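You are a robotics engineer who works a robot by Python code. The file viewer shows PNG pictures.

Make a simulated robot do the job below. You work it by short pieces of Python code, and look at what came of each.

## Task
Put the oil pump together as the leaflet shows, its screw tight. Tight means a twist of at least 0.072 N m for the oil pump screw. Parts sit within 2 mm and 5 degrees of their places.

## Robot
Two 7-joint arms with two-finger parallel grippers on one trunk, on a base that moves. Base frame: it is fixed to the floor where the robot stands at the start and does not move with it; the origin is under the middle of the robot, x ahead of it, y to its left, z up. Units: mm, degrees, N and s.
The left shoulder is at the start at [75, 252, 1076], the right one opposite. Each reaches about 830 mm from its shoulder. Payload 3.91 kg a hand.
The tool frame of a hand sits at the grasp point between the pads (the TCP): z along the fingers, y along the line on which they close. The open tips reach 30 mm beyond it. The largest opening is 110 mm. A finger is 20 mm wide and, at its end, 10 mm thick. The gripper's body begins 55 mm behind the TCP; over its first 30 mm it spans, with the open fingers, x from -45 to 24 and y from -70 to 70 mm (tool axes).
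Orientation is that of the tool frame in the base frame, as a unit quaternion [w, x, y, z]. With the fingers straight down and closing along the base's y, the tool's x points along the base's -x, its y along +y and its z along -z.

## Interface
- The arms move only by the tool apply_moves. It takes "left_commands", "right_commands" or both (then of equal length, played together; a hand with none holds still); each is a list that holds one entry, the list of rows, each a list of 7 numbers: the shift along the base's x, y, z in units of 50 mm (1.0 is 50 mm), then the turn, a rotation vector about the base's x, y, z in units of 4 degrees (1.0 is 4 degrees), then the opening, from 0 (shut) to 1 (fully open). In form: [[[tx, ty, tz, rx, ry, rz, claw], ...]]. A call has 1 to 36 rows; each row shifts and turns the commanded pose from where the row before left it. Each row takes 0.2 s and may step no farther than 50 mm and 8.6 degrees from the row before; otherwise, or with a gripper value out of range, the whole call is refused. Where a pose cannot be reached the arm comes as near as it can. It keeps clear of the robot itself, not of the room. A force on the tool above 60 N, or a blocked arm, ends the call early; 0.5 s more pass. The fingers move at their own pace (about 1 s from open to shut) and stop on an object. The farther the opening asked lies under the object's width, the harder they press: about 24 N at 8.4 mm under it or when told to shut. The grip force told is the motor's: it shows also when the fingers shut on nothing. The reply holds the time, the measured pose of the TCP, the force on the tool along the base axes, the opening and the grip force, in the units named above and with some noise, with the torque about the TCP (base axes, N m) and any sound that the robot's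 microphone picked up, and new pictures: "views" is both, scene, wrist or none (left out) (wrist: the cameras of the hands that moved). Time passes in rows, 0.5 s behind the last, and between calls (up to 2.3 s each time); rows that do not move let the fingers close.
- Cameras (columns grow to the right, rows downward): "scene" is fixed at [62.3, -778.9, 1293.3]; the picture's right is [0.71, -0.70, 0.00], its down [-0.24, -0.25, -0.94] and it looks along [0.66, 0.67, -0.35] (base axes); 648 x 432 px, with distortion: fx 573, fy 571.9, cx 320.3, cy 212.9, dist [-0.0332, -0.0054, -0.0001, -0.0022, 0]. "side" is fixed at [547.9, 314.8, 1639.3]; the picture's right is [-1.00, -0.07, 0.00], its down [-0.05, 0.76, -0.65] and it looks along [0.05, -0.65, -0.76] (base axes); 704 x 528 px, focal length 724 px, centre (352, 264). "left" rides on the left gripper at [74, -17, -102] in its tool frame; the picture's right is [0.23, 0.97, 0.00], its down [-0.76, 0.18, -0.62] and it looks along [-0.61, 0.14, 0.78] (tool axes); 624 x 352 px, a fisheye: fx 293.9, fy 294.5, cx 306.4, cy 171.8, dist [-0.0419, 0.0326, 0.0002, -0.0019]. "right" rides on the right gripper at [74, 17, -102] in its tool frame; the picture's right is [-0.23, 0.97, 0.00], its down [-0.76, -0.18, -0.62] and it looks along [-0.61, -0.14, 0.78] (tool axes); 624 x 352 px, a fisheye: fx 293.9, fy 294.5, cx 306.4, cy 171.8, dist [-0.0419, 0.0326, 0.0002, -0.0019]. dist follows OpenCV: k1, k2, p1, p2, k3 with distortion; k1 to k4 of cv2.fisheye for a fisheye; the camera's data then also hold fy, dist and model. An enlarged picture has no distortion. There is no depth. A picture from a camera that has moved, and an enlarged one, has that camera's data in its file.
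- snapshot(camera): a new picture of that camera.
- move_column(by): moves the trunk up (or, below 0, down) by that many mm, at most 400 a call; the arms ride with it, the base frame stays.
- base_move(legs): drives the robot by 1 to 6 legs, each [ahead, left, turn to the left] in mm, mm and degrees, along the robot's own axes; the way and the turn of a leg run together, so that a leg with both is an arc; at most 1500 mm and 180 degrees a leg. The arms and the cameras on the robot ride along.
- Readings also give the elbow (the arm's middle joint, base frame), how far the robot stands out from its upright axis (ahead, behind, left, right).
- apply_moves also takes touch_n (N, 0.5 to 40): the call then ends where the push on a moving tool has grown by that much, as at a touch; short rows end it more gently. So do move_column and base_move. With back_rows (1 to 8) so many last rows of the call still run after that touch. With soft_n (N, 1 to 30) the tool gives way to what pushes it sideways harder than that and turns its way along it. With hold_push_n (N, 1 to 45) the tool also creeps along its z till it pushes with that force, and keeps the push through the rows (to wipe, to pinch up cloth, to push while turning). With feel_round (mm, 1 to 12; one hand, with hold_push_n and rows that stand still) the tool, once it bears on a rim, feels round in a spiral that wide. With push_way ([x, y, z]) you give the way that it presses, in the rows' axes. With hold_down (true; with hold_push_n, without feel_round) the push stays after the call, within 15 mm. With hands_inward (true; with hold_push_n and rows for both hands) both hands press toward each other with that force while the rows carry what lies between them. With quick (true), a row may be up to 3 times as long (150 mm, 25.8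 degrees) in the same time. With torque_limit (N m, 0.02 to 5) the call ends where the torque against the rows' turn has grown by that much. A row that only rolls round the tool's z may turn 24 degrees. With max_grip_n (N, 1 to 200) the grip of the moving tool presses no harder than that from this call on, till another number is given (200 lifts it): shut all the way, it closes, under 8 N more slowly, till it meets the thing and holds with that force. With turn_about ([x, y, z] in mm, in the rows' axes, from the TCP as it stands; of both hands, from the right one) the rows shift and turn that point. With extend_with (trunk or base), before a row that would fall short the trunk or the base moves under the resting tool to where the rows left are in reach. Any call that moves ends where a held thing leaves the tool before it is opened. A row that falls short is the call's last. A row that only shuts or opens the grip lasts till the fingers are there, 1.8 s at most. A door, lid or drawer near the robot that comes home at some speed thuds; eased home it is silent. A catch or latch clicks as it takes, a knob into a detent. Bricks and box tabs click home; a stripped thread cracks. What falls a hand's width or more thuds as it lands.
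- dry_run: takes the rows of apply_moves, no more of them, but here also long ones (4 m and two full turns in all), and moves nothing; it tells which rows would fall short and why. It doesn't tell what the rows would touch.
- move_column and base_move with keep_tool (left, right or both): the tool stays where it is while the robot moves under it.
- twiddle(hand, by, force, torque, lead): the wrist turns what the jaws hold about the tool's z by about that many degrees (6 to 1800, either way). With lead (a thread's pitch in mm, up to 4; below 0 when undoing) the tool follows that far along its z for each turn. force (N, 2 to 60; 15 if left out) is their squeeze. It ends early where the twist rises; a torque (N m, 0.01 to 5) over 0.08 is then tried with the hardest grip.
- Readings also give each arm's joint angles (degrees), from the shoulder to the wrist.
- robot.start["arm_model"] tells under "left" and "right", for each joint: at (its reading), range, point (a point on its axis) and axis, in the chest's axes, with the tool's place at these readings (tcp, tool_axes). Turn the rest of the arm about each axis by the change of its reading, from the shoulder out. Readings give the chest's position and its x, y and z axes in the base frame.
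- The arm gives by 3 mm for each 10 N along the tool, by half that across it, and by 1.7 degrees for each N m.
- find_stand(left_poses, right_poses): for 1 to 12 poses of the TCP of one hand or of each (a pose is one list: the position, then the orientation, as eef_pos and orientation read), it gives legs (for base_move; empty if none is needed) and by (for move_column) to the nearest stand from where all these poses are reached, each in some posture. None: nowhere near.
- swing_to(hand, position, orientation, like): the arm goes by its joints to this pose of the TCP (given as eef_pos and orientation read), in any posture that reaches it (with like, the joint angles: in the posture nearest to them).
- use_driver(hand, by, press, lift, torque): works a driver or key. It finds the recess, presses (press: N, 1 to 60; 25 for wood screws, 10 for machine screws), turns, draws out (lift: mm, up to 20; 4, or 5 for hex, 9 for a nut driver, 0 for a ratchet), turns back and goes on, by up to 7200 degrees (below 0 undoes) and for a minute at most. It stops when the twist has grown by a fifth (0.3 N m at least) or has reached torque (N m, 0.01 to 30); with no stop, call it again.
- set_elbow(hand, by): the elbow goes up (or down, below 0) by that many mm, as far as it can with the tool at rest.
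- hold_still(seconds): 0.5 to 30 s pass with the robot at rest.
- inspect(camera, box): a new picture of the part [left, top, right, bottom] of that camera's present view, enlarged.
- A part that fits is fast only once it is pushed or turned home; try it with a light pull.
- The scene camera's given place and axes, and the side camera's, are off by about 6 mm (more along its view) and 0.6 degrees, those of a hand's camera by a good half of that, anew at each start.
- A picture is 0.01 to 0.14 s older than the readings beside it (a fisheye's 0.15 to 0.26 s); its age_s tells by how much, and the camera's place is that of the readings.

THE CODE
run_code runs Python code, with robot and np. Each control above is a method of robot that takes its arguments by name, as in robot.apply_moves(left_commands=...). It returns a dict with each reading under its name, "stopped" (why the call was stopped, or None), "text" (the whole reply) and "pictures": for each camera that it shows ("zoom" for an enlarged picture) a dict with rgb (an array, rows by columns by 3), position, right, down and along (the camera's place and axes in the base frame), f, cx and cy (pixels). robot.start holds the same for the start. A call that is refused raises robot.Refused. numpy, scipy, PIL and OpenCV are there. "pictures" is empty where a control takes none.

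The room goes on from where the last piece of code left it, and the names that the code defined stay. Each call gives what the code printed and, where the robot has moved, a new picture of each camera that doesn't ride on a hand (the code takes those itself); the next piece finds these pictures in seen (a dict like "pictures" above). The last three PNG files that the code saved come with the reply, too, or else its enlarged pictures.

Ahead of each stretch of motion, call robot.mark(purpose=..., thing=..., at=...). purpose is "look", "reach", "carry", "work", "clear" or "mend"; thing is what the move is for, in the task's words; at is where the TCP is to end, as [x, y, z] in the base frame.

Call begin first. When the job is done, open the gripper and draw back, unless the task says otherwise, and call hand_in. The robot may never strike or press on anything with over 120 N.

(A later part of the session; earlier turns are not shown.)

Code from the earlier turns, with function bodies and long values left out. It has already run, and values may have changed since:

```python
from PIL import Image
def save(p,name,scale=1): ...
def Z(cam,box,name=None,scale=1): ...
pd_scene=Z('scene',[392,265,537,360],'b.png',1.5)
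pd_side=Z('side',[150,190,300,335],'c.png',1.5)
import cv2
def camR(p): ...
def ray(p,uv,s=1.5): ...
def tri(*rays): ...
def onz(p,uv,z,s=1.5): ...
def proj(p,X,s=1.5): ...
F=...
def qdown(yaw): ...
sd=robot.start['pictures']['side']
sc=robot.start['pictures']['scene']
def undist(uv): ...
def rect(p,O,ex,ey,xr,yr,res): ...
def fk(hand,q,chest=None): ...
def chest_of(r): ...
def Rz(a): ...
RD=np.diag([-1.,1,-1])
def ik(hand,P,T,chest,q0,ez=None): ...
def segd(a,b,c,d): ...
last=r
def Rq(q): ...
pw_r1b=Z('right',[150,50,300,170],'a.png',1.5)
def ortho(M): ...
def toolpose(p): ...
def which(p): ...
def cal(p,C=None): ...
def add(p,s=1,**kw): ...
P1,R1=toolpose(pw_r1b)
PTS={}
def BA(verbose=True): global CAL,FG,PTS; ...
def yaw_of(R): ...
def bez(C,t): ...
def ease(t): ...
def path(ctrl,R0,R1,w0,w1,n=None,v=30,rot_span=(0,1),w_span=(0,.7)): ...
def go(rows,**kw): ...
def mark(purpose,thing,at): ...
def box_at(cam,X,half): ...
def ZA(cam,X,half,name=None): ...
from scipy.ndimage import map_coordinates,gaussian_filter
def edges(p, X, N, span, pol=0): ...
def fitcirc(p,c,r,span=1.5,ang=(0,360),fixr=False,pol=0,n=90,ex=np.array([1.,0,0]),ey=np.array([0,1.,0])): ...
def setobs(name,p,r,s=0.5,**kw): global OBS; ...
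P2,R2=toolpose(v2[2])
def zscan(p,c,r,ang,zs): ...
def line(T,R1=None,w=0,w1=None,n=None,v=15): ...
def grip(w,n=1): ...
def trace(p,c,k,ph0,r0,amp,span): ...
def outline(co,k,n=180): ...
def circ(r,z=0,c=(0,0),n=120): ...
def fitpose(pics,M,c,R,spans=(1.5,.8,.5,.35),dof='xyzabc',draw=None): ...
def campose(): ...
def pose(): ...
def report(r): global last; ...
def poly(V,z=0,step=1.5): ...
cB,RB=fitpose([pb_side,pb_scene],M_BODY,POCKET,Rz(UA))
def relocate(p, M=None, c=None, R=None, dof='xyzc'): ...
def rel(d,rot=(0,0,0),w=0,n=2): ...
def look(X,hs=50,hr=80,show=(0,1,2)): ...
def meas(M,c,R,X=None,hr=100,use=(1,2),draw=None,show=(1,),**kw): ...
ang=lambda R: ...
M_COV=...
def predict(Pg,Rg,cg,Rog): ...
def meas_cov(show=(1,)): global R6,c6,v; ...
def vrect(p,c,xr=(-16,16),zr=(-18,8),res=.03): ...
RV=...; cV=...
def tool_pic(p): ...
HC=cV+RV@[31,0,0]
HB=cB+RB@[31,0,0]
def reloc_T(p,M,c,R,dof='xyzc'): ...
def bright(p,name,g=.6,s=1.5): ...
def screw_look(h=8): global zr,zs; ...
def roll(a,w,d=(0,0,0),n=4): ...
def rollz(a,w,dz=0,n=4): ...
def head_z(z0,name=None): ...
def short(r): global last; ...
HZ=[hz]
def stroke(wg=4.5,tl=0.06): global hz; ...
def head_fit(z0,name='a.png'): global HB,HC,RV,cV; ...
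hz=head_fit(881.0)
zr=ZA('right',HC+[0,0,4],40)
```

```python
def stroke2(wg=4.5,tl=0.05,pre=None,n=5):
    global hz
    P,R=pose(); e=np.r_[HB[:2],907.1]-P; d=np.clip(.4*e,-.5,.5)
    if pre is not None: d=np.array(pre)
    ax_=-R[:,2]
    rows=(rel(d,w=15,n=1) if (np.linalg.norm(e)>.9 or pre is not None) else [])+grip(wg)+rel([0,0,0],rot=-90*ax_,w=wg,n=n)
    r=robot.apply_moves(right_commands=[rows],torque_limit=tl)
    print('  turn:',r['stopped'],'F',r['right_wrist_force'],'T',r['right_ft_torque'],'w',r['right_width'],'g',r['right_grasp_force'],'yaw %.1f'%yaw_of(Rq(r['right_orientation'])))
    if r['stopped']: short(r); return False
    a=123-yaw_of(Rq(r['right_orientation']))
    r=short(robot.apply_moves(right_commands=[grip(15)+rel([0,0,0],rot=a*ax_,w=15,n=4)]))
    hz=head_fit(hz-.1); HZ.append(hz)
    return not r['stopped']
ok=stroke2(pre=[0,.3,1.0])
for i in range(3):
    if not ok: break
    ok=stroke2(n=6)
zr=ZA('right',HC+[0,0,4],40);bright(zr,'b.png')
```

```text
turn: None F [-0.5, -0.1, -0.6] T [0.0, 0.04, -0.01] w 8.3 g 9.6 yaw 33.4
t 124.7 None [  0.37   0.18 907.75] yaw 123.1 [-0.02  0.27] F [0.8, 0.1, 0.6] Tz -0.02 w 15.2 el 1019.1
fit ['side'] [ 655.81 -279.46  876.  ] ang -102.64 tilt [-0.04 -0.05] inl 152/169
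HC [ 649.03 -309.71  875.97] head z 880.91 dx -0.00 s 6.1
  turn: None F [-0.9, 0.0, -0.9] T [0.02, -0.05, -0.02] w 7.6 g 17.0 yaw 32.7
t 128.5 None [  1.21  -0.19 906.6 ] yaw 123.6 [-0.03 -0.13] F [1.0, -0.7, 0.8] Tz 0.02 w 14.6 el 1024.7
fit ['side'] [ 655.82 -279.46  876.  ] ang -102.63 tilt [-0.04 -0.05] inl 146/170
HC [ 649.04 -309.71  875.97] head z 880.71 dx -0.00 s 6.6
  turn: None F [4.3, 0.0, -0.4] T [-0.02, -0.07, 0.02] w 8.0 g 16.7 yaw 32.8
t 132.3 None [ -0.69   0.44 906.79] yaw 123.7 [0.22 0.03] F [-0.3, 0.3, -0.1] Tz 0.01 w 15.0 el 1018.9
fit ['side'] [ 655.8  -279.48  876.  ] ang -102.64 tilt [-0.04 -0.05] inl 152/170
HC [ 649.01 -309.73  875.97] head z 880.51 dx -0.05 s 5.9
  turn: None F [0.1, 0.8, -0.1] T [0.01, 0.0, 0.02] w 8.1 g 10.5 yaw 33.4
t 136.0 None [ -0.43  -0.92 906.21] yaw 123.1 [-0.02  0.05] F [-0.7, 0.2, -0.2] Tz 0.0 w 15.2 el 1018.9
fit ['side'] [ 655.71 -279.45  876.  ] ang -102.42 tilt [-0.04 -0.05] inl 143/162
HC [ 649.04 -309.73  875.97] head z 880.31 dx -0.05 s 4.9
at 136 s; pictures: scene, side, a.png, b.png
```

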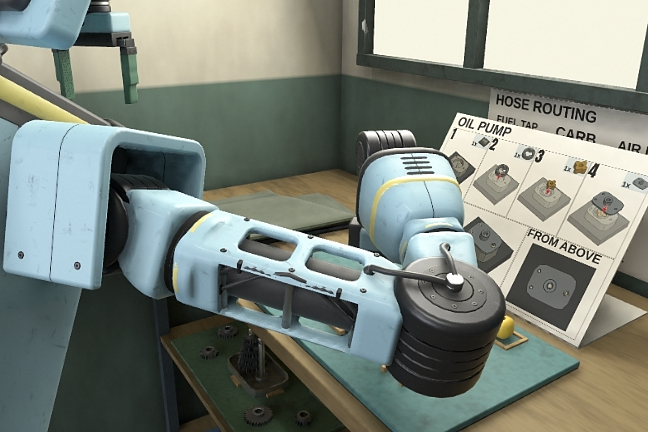

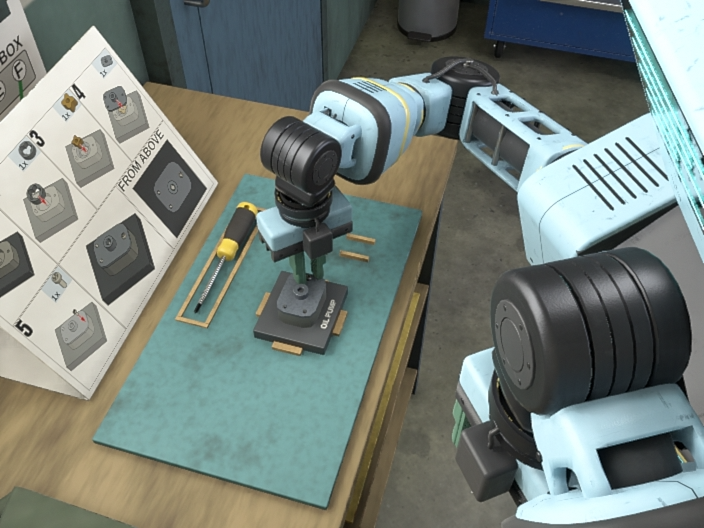

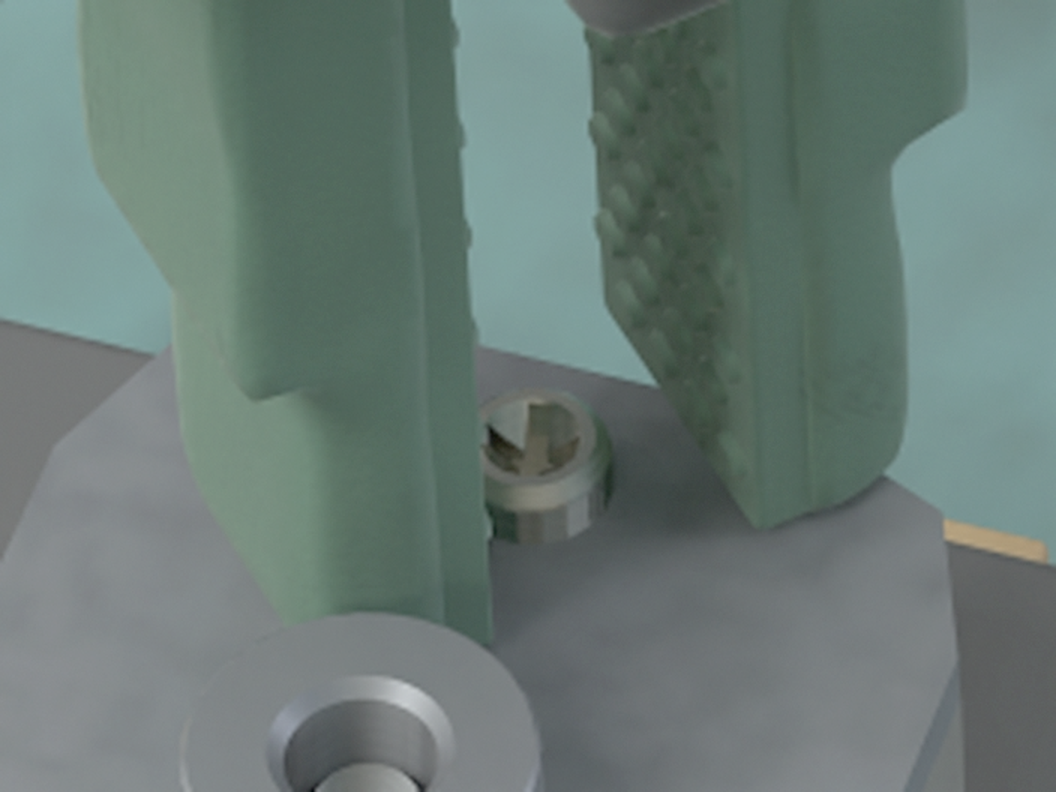

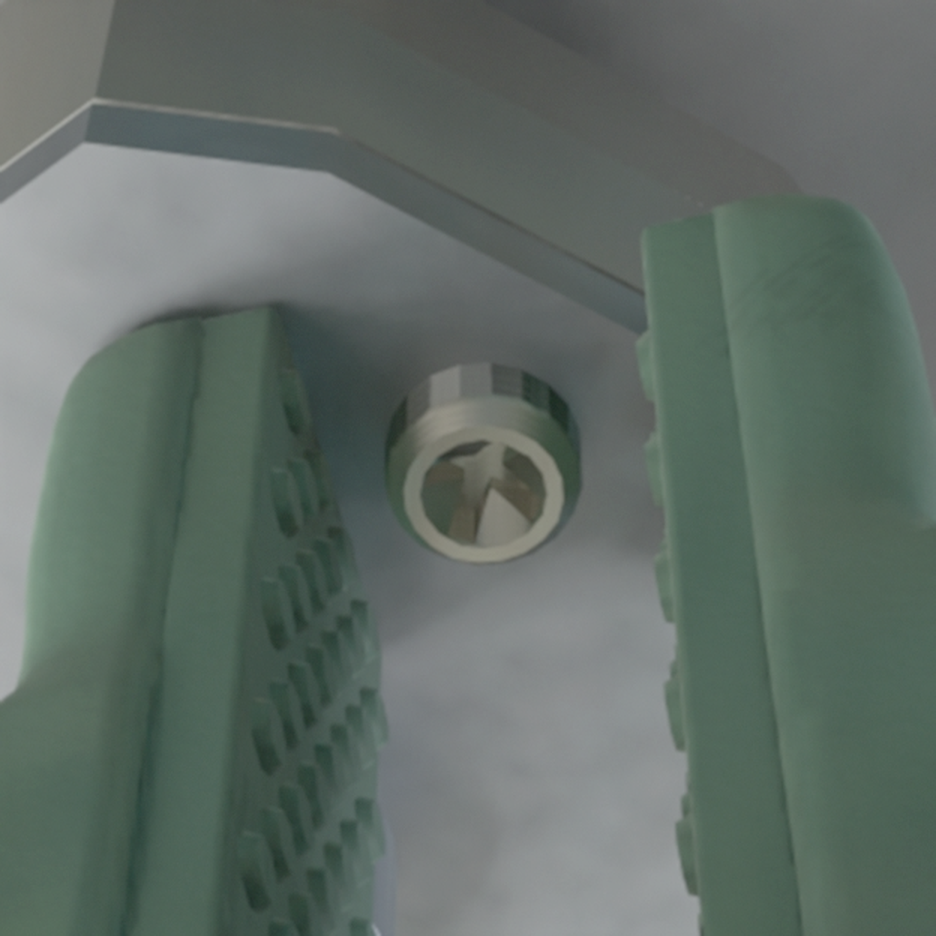

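```python
ok=stroke2(n=8,tl=0.045)
zr=ZA('right',HC+[0,0,4],30);bright(zr,'b.png')
```

```text
turn: stopped in row 10 (right hand): the torque grew by the amount asked; the commanded pose is now the measured one F [-0.4, -0.6, 1.0] T [0.0, -0.01, 0.02] w 8.0 g 10.3 yaw 59.5
t 139.3 stopped in row 10 (right hand): the torque grew by the amount asked; the commanded pose is now the measured one [  0.28  -0.59 907.53] yaw 59.4 [ 0.1  -0.03] F [-0.4, -0.6, 1.0] Tz 0.02 w 8.0 el 1016.9
at 139 s; pictures: scene, side, b.png
```

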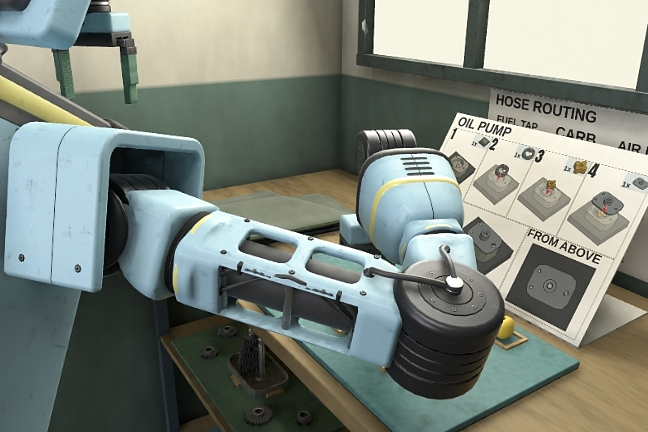

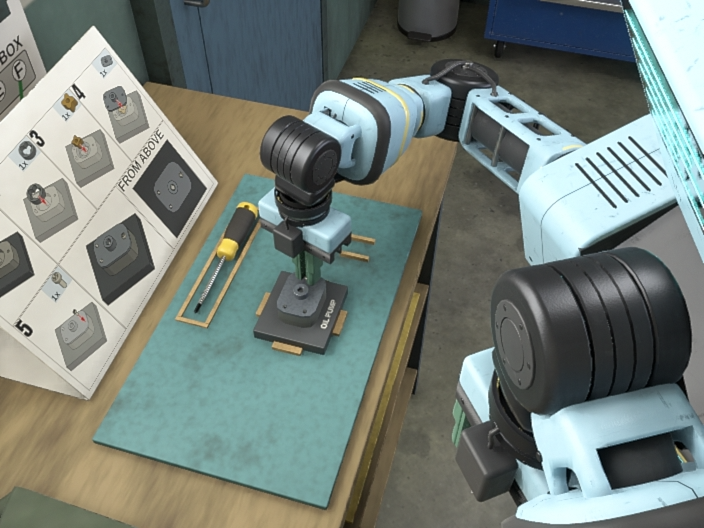

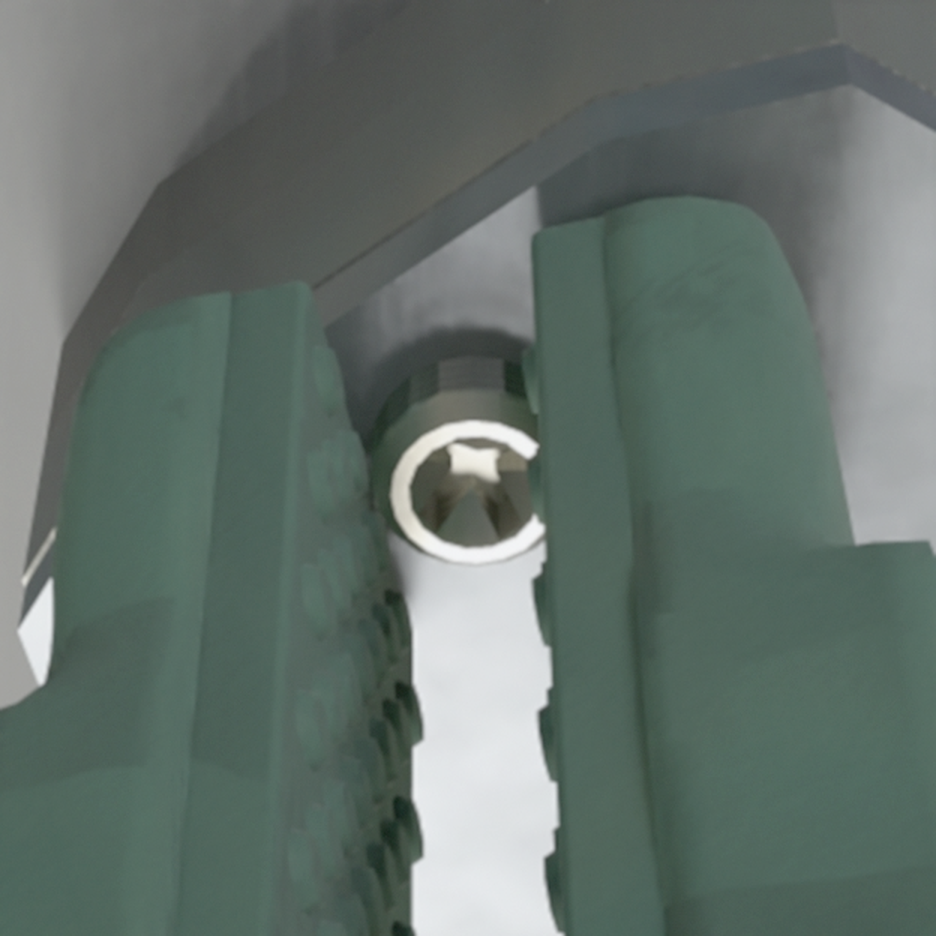

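```python
def star(name=None):
    p=ZA('right',HC+[0,0,4],30); q=cal(p)
    if name: bright(p,name)
    g=gaussian_filter(p['rgb'].astype(float).mean(2),1); c=proj(q,np.r_[HB[:2],877.3],1)[0]
    im=rect(q,np.r_[HB[:2],877.3],np.array([1.,0,0]),np.array([0,1.,0]),(-7,7),(-7,7),.02)
    return im
s0=star()
R=pose()[1]
r=go(grip(0,2)+rel([0,0,0],rot=24*R[:,2],w=0,n=12)+grip(0,2),torque_limit=0.11)
s1=star('b.png'); Image.fromarray(np.hstack([s0,s1])).save('a.png')
```

```text
stopped: None | t 144.5 pose [ 649.   -310.11  906.92] yaw 35.45 tilt [ 0.25 -0.05] read [649.6, -310.2, 907.4] F [-0.1, -0.7, 2.3] T [-0.04, -0.02, 0.05] w 7.5 g 23.7
   q [16.1, 77.7, 27.2, 124.1, 86.2, -106.0, 19.5] elbow [458.3, -535.6, 1014.7] chest [177.5, -25.8, 1086.1] {'right_mean force': [-0.03, -0.05, 2.66], "right joints allow a turn about the tool's z of": [150.0, -190.0]}
at 145 s; pictures: scene, side, b.png, a.png
```

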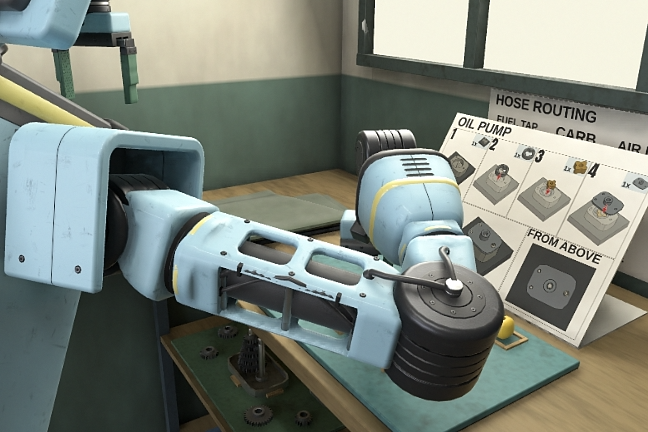

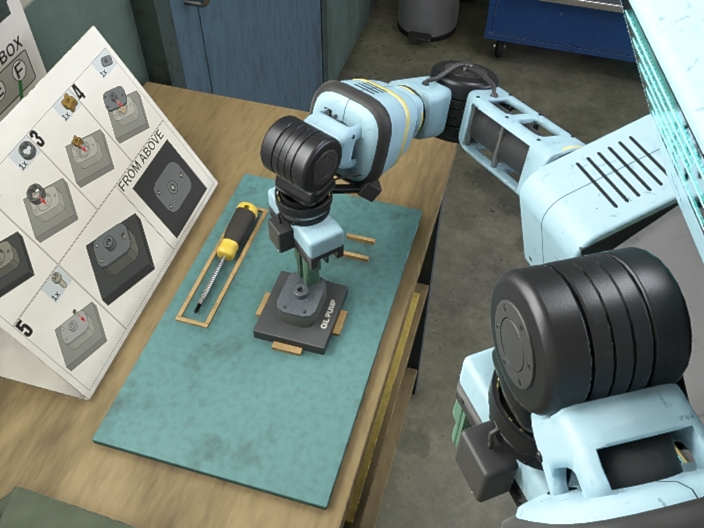

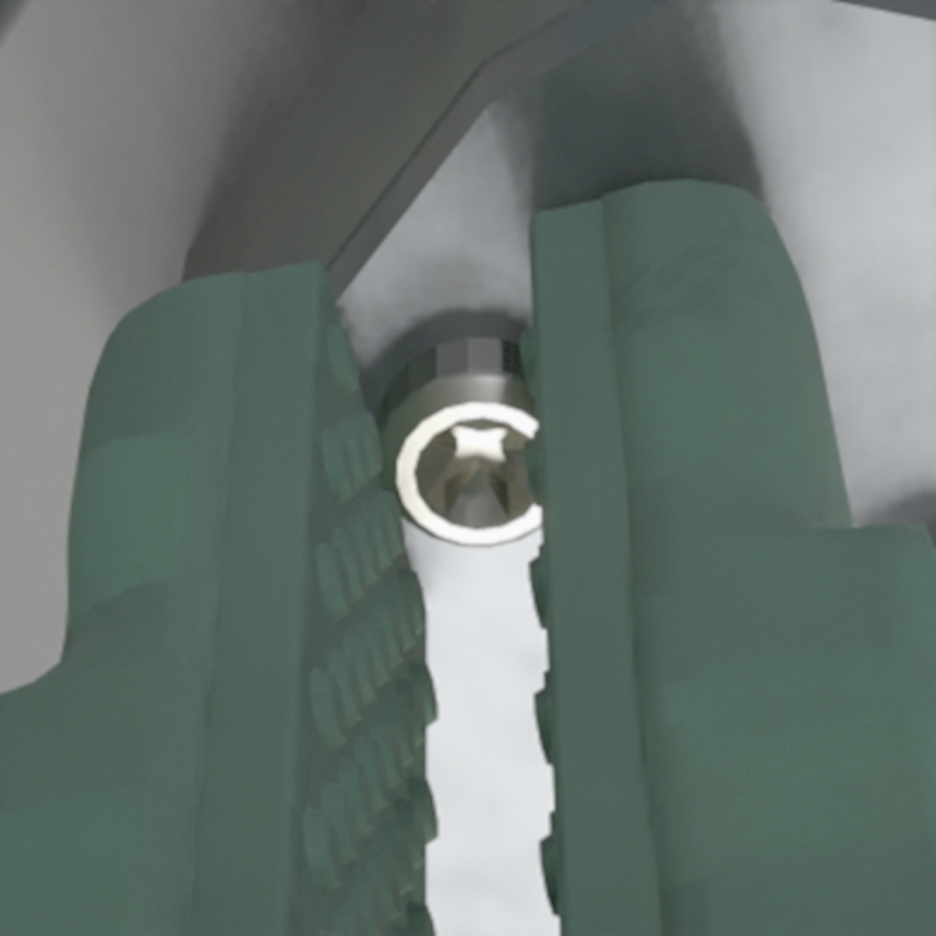

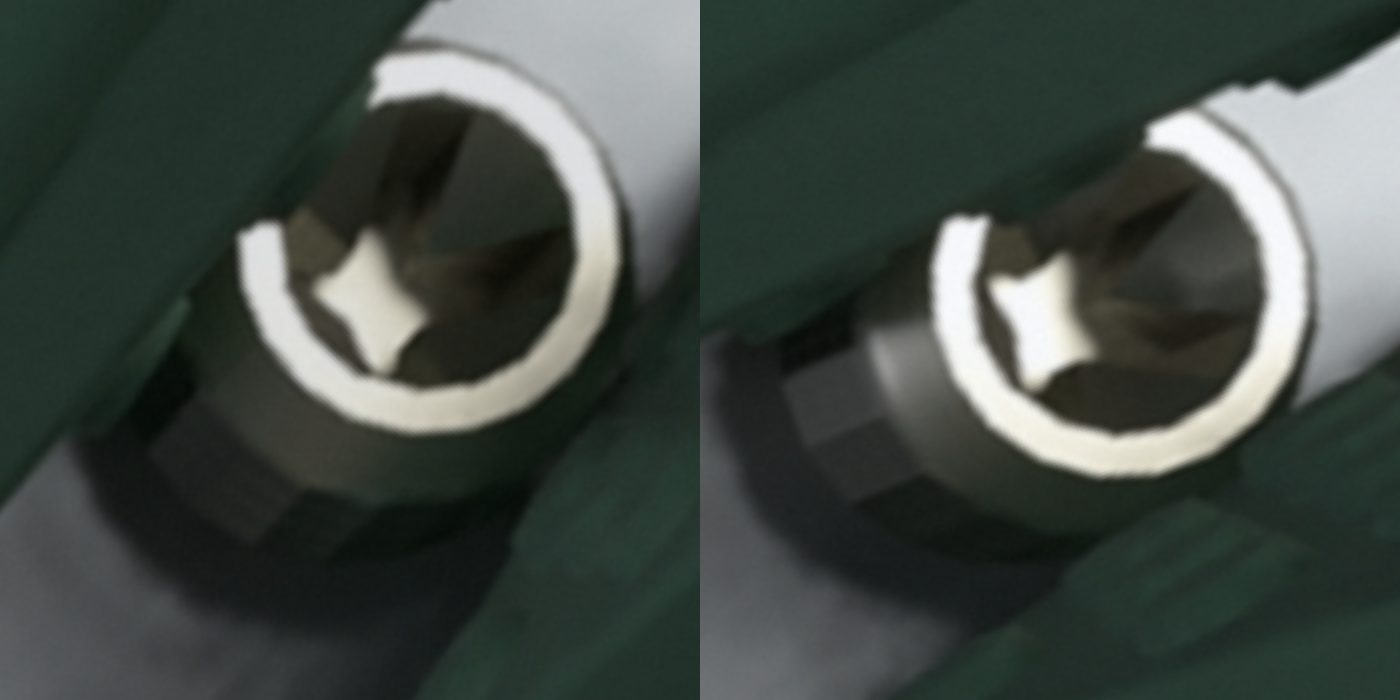

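```python
P,R=pose()
short(robot.apply_moves(right_commands=[grip(15)+rel([0,0,.2],rot=-(123-yaw_of(R))*R[:,2],w=15,n=4)+grip(15)]))
hz=head_fit(880.2,'c.png'); s0=star()
P,R=pose()
r=go(grip(0,1)+rel([0,0,0],rot=90*R[:,2],w=0,n=30),torque_limit=0.11)
s1=star('b.png'); Image.fromarray(np.hstack([s0,s1])).save('a.png')
```

```text
t 146.4 None [ -0.04  -0.51 907.01] yaw 122.9 [ 0.23 -0.35] F [-0.8, 0.4, -0.2] Tz 0.03 w 14.6 el 1017.1
fit ['side'] [ 655.73 -279.45  876.  ] ang -102.47 tilt [-0.04 -0.05] inl 152/163
HC [ 649.04 -309.72  875.97] head z 880.31 dx -0.10 s 6.1
stopped: None | t 155.5 pose [ 649.04 -309.19  907.79] yaw 32.96 tilt [-0.   -0.64] read [651.4, -309.1, 907.8] F [-2.1, -1.6, -0.1] T [-0.03, 0.04, 0.0] w 7.5 g 23.6
   q [16.9, 78.6, 25.7, 124.0, 86.3, -105.7, 22.4] elbow [456.3, -534.0, 1017.5] chest [174.9, -25.5, 1088.1] {"right joints allow a turn about the tool's z of": [150.0, -190.0]}
at 156 s; pictures: scene, side, c.png, b.png, a.png
```

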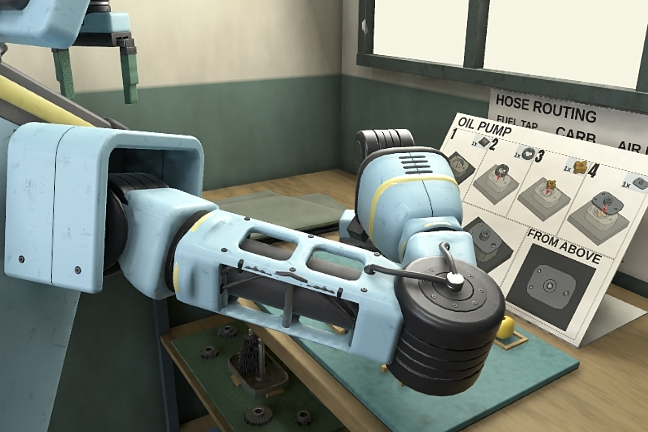

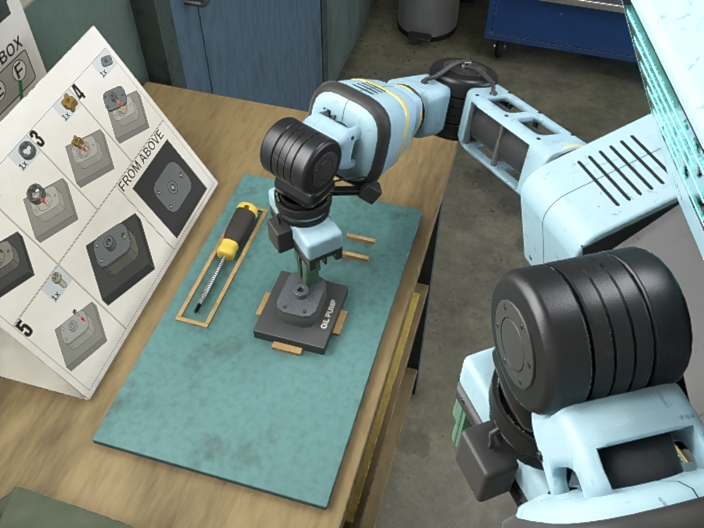

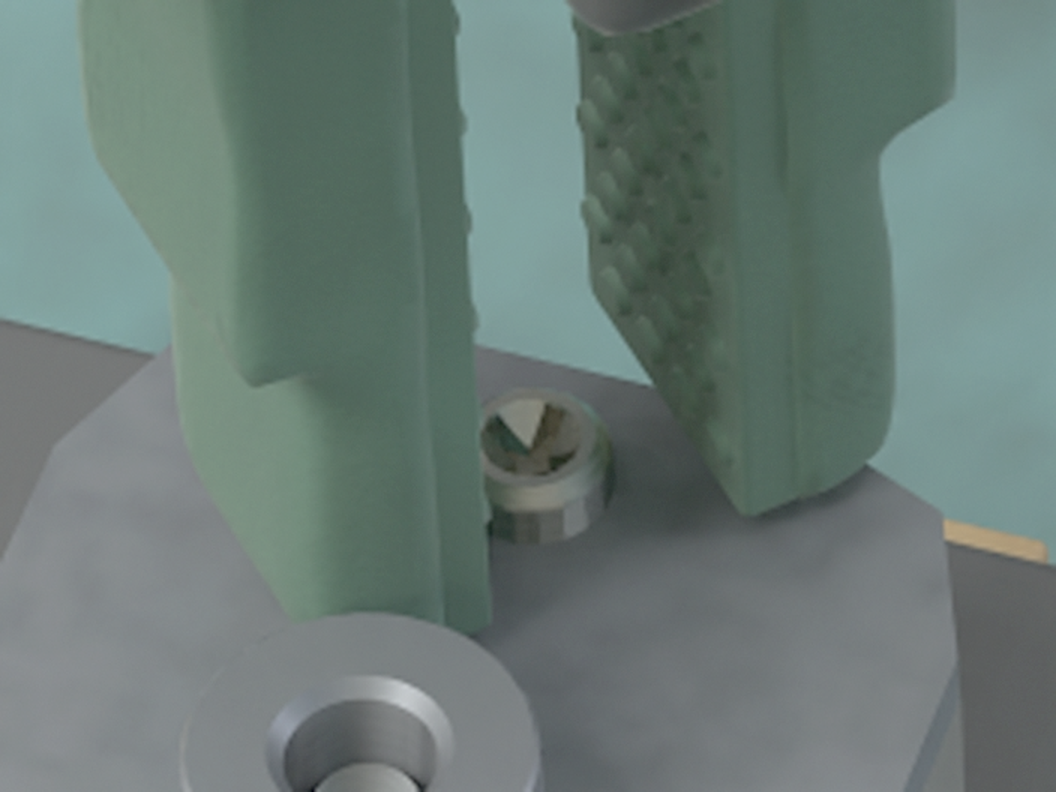

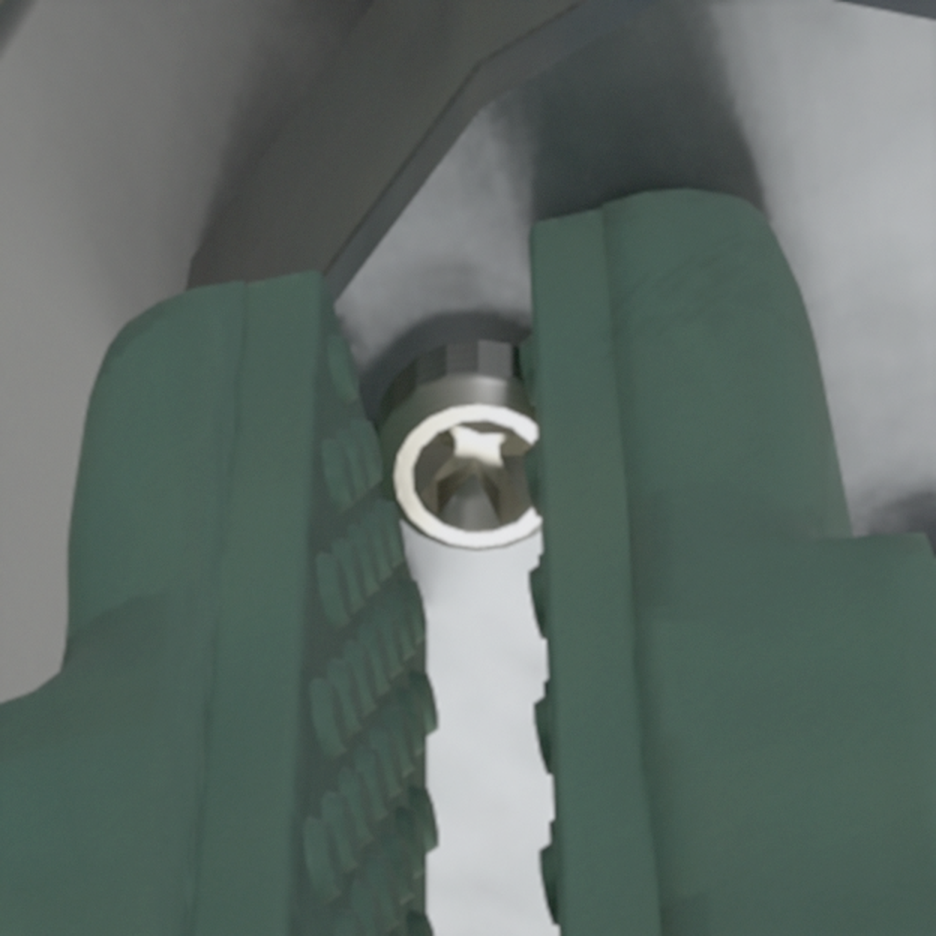

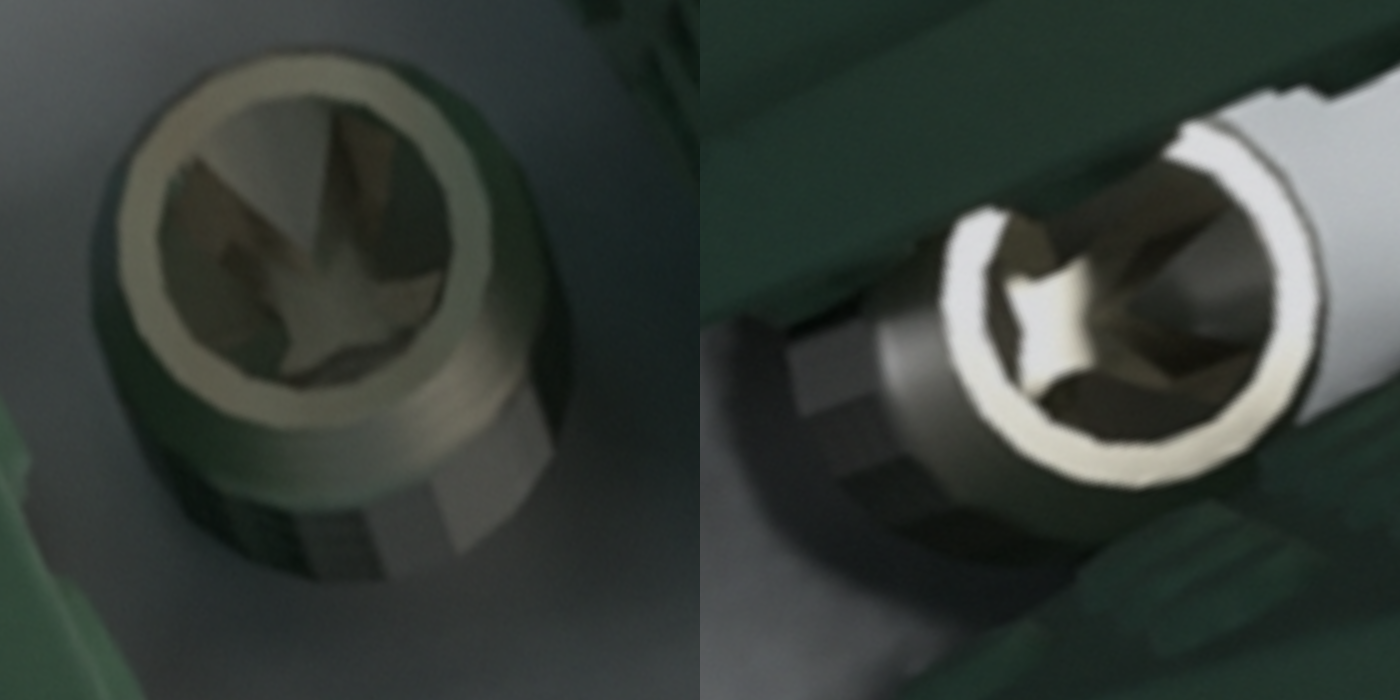

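```python
P,R=pose()
e=np.r_[HB[:2],906.9]-P
short(robot.apply_moves(right_commands=[grip(15)+rel([0,0,-.3],rot=-(70-yaw_of(R))*np.array([0,0,-1.]),w=15,n=5)+grip(15)]))
s0=star()
P,R=pose()
r=go(grip(0,1)+rel([0,0,0],rot=30*R[:,2],w=0,n=20),torque_limit=0.085)
s1=star('b.png'); Image.fromarray(np.hstack([s0,s1])).save('a.png')
```

```text
t 157.4 None [ -0.18   0.99 906.75] yaw 70.1 [0.4  0.07] F [0.8, 0.9, -0.4] Tz 0.0 w 15.3 el 1012.4
stopped: None | t 163.3 pose [ 648.41 -309.17  906.45] yaw 39.74 tilt [ 0.56 -0.14] read [649.3, -308.3, 906.0] F [1.8, 3.0, 0.4] T [0.05, -0.03, 0.02] w 8.1 g 23.5
   q [16.9, 77.0, 26.6, 124.4, 85.4, -106.5, 15.2] elbow [452.5, -531.8, 1007.5] chest [175.4, -25.0, 1088.1] {"right joints allow a turn about the tool's z of": [150.0, -180.0]}
at 163 s; pictures: scene, side, b.png, a.png
```

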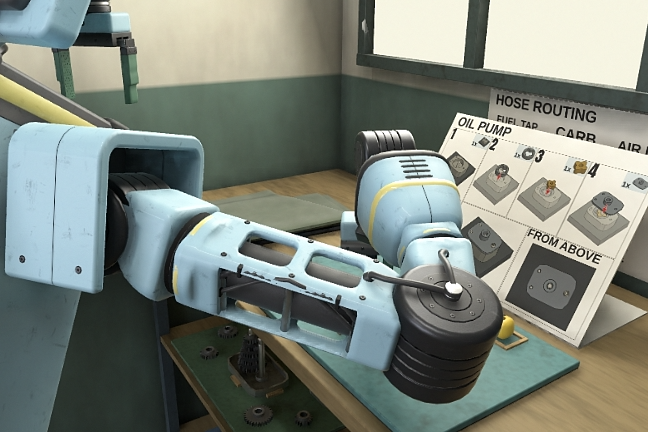

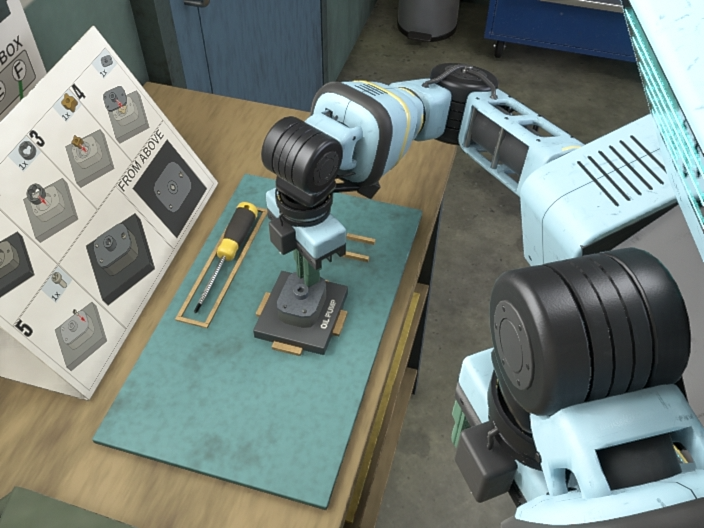

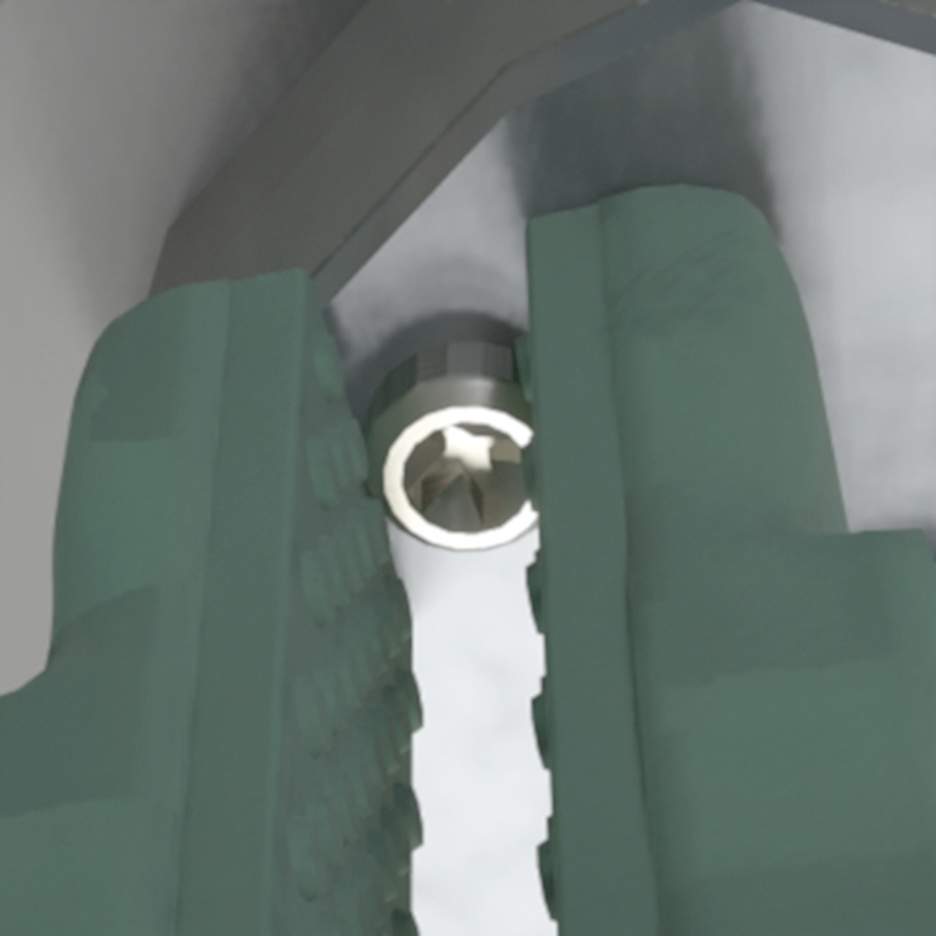

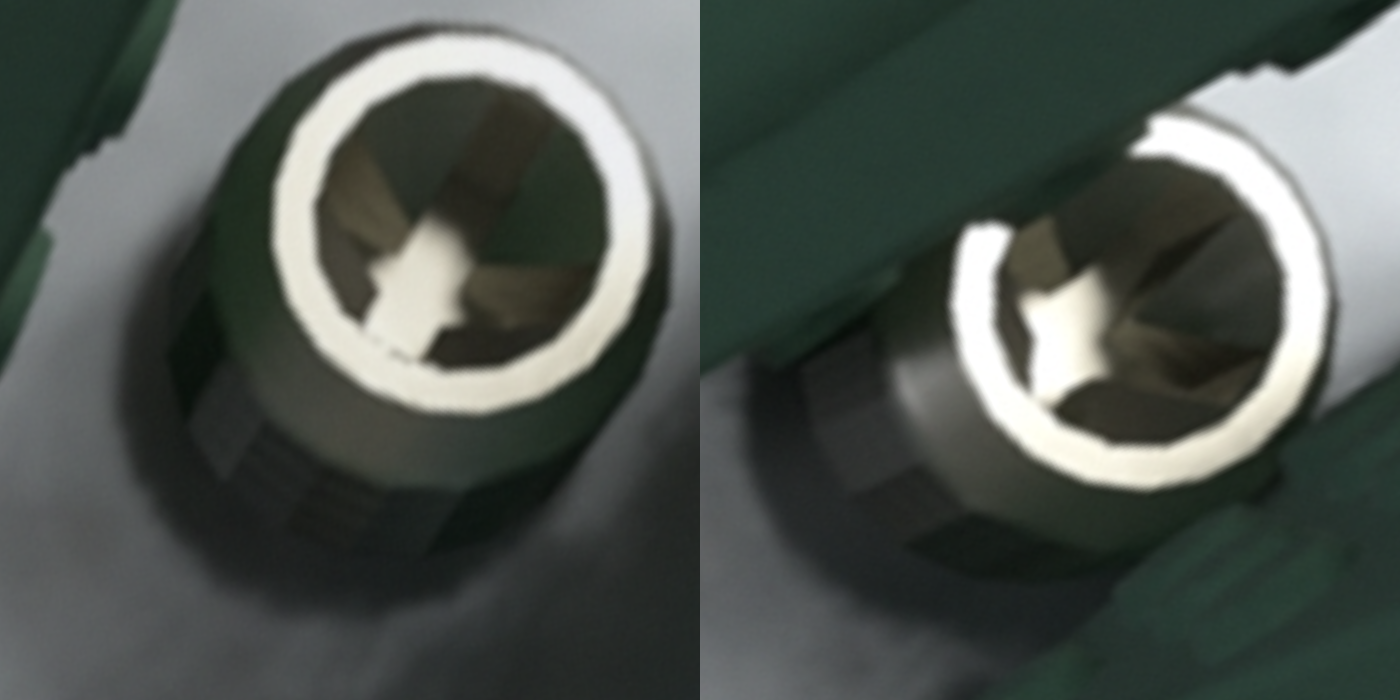

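```python
tipD,e=tri(ray(cal(pd_side),(366,671)),ray(cal(pd_scene),(157,125)));print(tipD,e)
print('blk',tri(ray(cal(pd_side),(391,622)),ray(cal(pd_scene),(194,143))))
for n_ in('fr1','fr2','fr3'): print(n_,tri(*[ray(cal(p),uv) for p,uv in F[n_]]))
print(PTS['drv_hole'])
pt_side=ZA('side',tipD,20); bright(pt_side,'a.png',g=.5)
dD=tipD-PTS['drv_hole'];dD[2]=0;dD/=np.linalg.norm(dD);print(np.degrees(np.arctan2(dD[1],dD[0])))
O=np.r_[tipD[:2],831.65]
def ticks(im,xr,yr,res):
    im=im.copy()
    for x in range(xr[0],xr[1],10):
        X=int((x-xr[0])/res);cv2.line(im,(X,0),(X,12),(255,0,0),1);cv2.putText(im,str(x),(X-12,25),0,.35,(255,0,0))
    for y in range(yr[0],yr[1],5):
        Y=int((yr[1]-y)/res);im[Y-1,::6]=(255,0,0);cv2.putText(im,str(y),(2,Y-3),0,.35,(255,0,0))
    return im
nD=np.cross([0,0,1.],dD)
a=ticks(rect(cal(pd_scene),O,dD,np.array([0,0,1.]),(-220,20),(-15,50),.18),(-220,20),(-15,50),.18)
b=ticks(rect(cal(pd_side),O+[0,0,15],dD,nD,(-220,20),(-35,35),.18),(-220,20),(-35,35),.18)
c=ticks(rect(cal(pw_r1b),O+[0,0,15],dD,nD,(-220,20),(-35,35),.18),(-220,20),(-35,35),.18)
Image.fromarray(np.vstack([a,b,c])).save('b.png')
# hand camera's housing in the tool frame
rs=[]
for (P_,R_),uv in [((P1,R1),(516,68)),((P2,R2),(188,334)),(pose(),(367,186))]:
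    o,d=ray(cal(sd),uv,1); rs.append((R_.T@(o-P_),R_.T@d))
P_=np.array([734.13,-146.91,867.2]);R_=Rz(152.44)@RD;o,d=ray(cal(sc),undist((386,195)),1);rs.append((R_.T@(o-P_),R_.T@d))
print(tri(*rs))
```

```text
[ 801.89 -268.46  837.16] [0.28748566350287214, 0.28748566350289584]
blk (array([ 798.19, -282.91,  838.81]), [0.46674371546140103, 0.4667437154612138])
fr1 (array([ 828.21, -258.41,  834.89]), [0.351695881182665, 0.351695881182673])
fr2 (array([ 780.74, -248.27,  835.71]), [0.15283221253209267, 0.15283221253230092])
fr3 (array([ 732.17, -477.33,  835.38]), [0.15184400675155607, 0.15184400675161272])
[ 758.32 -453.63  863.34]
76.7602700801669
(array([  81.14,   17.65, -112.5 ]), [1.9310269046878588, 1.017022478226479, 0.20176660558789028, 2.251683949721494])
at 163 s; pictures: a.png, b.png
```

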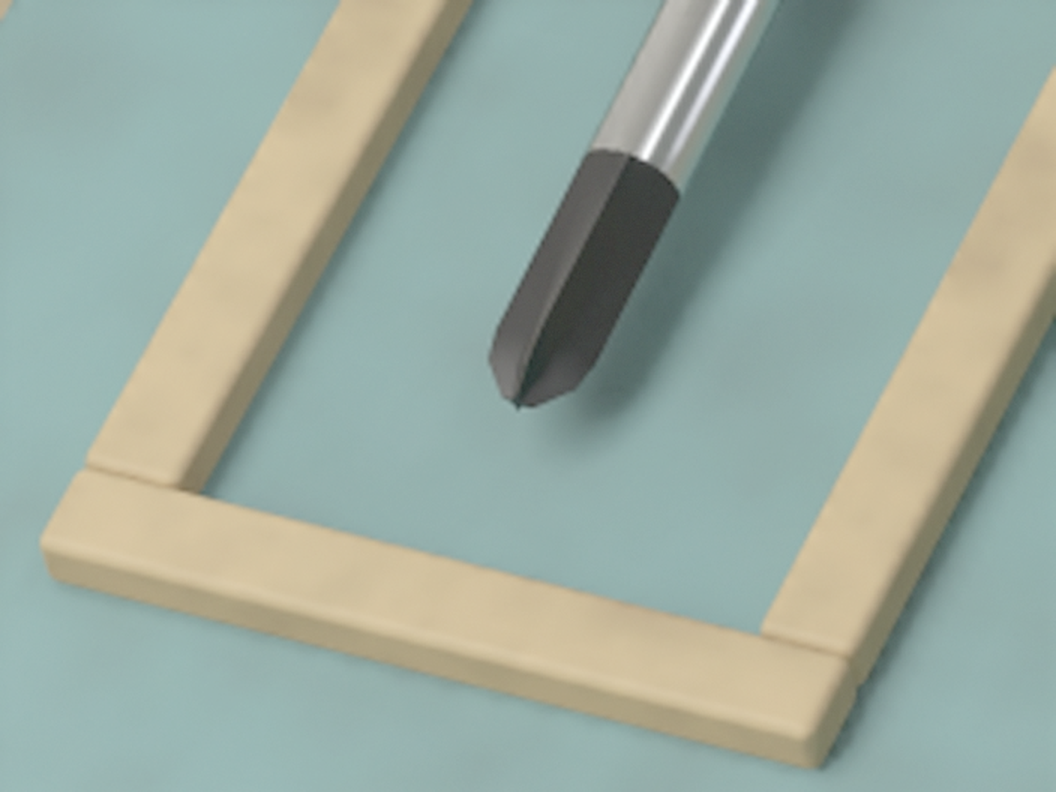

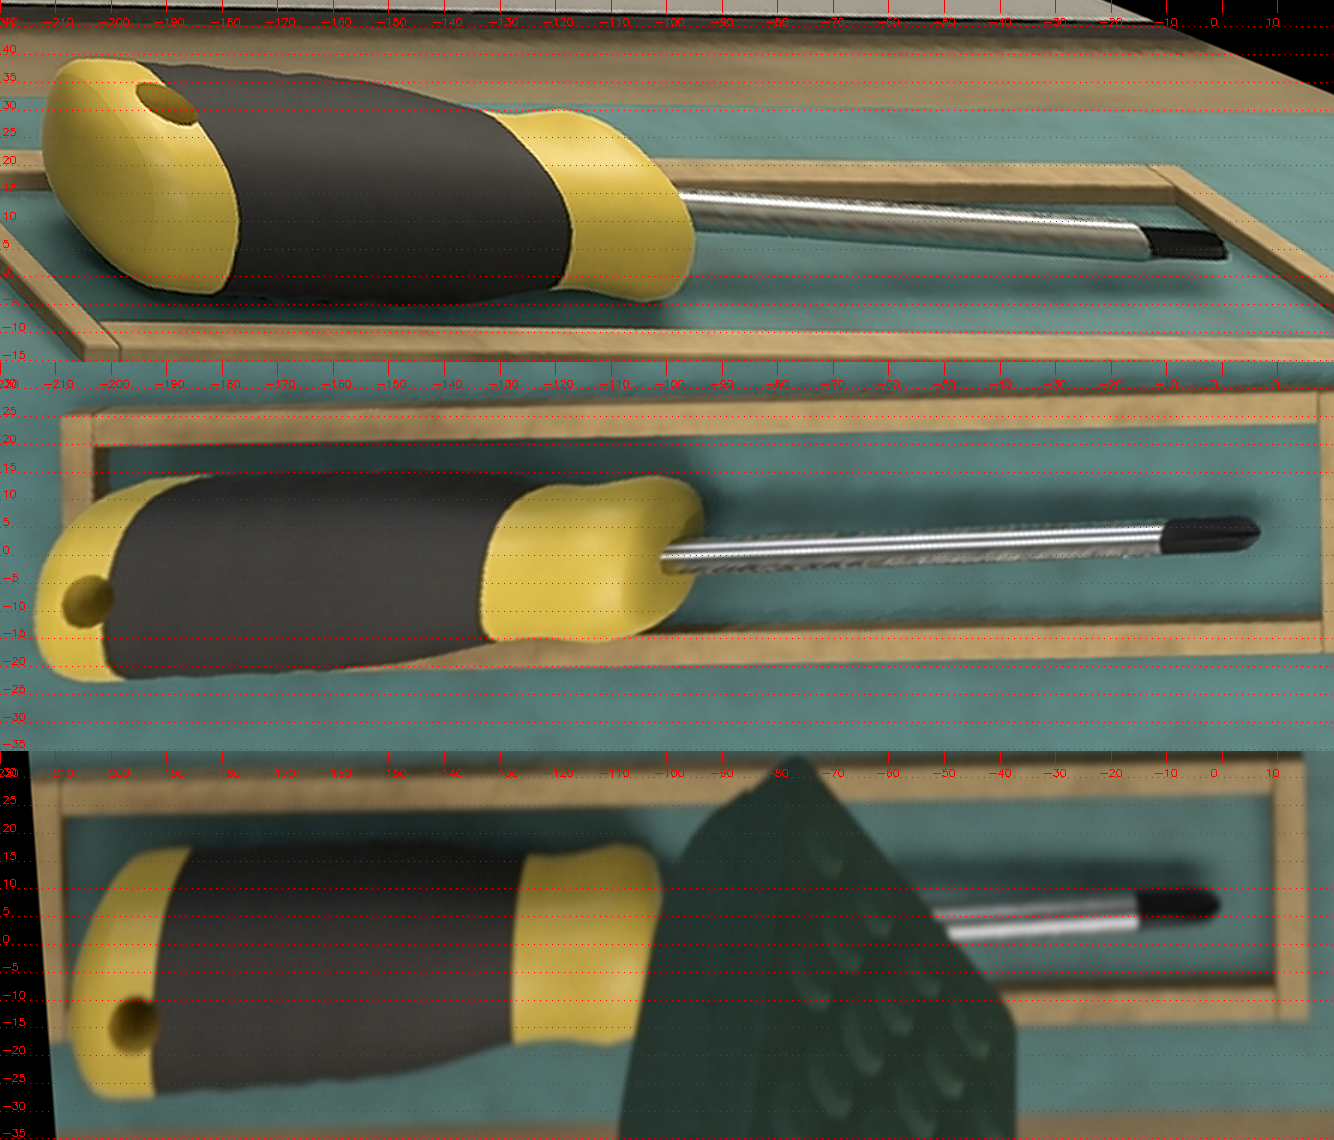

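```python
sl=np.radians(3.8); dD3=dD*np.cos(sl)-np.array([0,0,np.sin(sl)]); upD=np.cross(dD3,nD)
beta=np.radians(58)
zt=dD3*np.cos(beta)-upD*np.sin(beta); xt=-dD3*np.sin(beta)-upD*np.cos(beta); RP=np.array([xt,np.cross(zt,xt),zt]).T
G=tipD-163*dD3                       # middle of the pads' contact, on the driver's axis
low=max(-(RP@[10,0,30])[2],-(RP@[-10,0,30])[2]); k=(837.6+low-G[2])/-zt[2]
PP=G-k*zt; print('pick',PP,'k',k,'G',G,yaw_of(RP))
DT=RP.T@(tipD-PP); DA=RP.T@dD3; DU=RP.T@upD; print('tip in tool',DT,DA)
def use_pose(al,tip,DT=None,DA=None,DU=None):
    DT=globals()['DT'] if DT is None else DT; DA=globals()['DA'] if DA is None else DA; DU=globals()['DU'] if DU is None else DU
    h=Rz(al)[:,0]; A=np.array([DA,DU,np.cross(DA,DU)]).T; B=np.array([[0,0,-1.],-h,np.cross([0,0,-1.],-h)]).T
    R=B@A.T; return np.array(tip)-R@DT,R
ch=chest_of(last); q0=np.array(last['right_joint angles'])
for ez in(None,1000,1100):
    q,e=ik('right',PP,RP,ch,q0,ez);print('pick',ez,q.round(0),round(e,1),fk('right',q,ch)[2][[3,5]].round(0).ravel())
for al in(149,130,110,90,59,40,25,14):
  for ez in(1050,1200):
    P_,R_=use_pose(al,np.r_[HB[:2],877.5]); qq=q0.copy();qq[6]=130
    q,e=ik('right',P_,R_,ch,qq,ez);print(al,q.round(0),round(e,1),fk('right',q,ch)[2][[3,5]].round(0).ravel())
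```

```text
pick [ 762.09 -437.64  868.76] k 23.60066461161686 G [ 764.64 -426.78  847.97] 76.7602700801669
tip in tool [-138.23    0.    109.98] [-0.85  0.    0.53]
pick None [ 22.  67.  33.  82.  90. -97. -66.] 0.0 [ 443. -523.  959.  742. -525. 1036.]
pick 1000 [  7.  74.  36.  82. 100. -88. -67.] 0.0 [ 435. -540. 1000.  742. -525. 1036.]
pick 1100 [-66.  83.  89.  82. 119. -72. -73.] 0.0 [ 437. -550. 1079.  742. -525. 1036.]
149 [   9.  116.    7.   79.  163. -115.   56.] 1.6 [ 507. -476. 1202.  803. -403. 1154.]
149 [   9.  117.    5.   79.  164. -115.   54.] 0.3 [ 508. -472. 1208.  804. -403. 1154.]
130 [  55.   86.   -6.   85.  146. -115.   96.] 0.1 [ 480. -526. 1064.  765. -449. 1154.]
130 [  31.  109.   -9.   85.  164. -105.   72.] 0.1 [ 465. -516. 1180.  765. -448. 1154.]
110 [ -19.   80.   71.   94.  144. -100.  108.] 0.0 [ 429. -551. 1050.  711. -480. 1154.]
110 [-66.  80. 109.  94. 151. -96. 100.] 0.1 [ 418. -557. 1091.  711. -480. 1154.]
90 [-39.  70.  91. 106. 141. -83. 118.] 0.0 [ 369. -570. 1050.  649. -491. 1154.]
90 [-66.  69. 108. 106. 150. -78. 110.] 0.0 [ 356. -573. 1099.  649. -491. 1154.]
59 [-47.  56.  99. 126. 126. -59. 146.] 0.0 [ 287. -577. 1050.  556. -465. 1154.]
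59 [-66.  54. 108. 126. 137. -50. 136.] 0.0 [ 271. -576. 1109.  556. -465. 1154.]
40 [  44.   37.   63.  137.   81. -115.  172.] 18.6 [ 458. -414.  837.  513. -435. 1140.]
40 [  44.   37.   63.  137.   81. -115.  172.] 18.6 [ 458. -415.  837.  514. -435. 1140.]
25 [  46.   30.   62.  144.   66. -115.  172.] 38.9 [ 459. -378.  815.  493. -408. 1121.]
25 [  46.   30.   62.  144.   66. -115.  172.] 38.9 [ 459. -378.  815.  493. -408. 1121.]
14 [  49.   28.   59.  144.   56. -115.  172.] 58.1 [ 468. -361.  813.  501. -398. 1117.]
14 [  49.   28.   59.  144.   56. -115.  172.] 58.1 [ 468. -361.  813.  501. -398. 1117.]
at 163 s; pictures: none, as the robot has not moved
```

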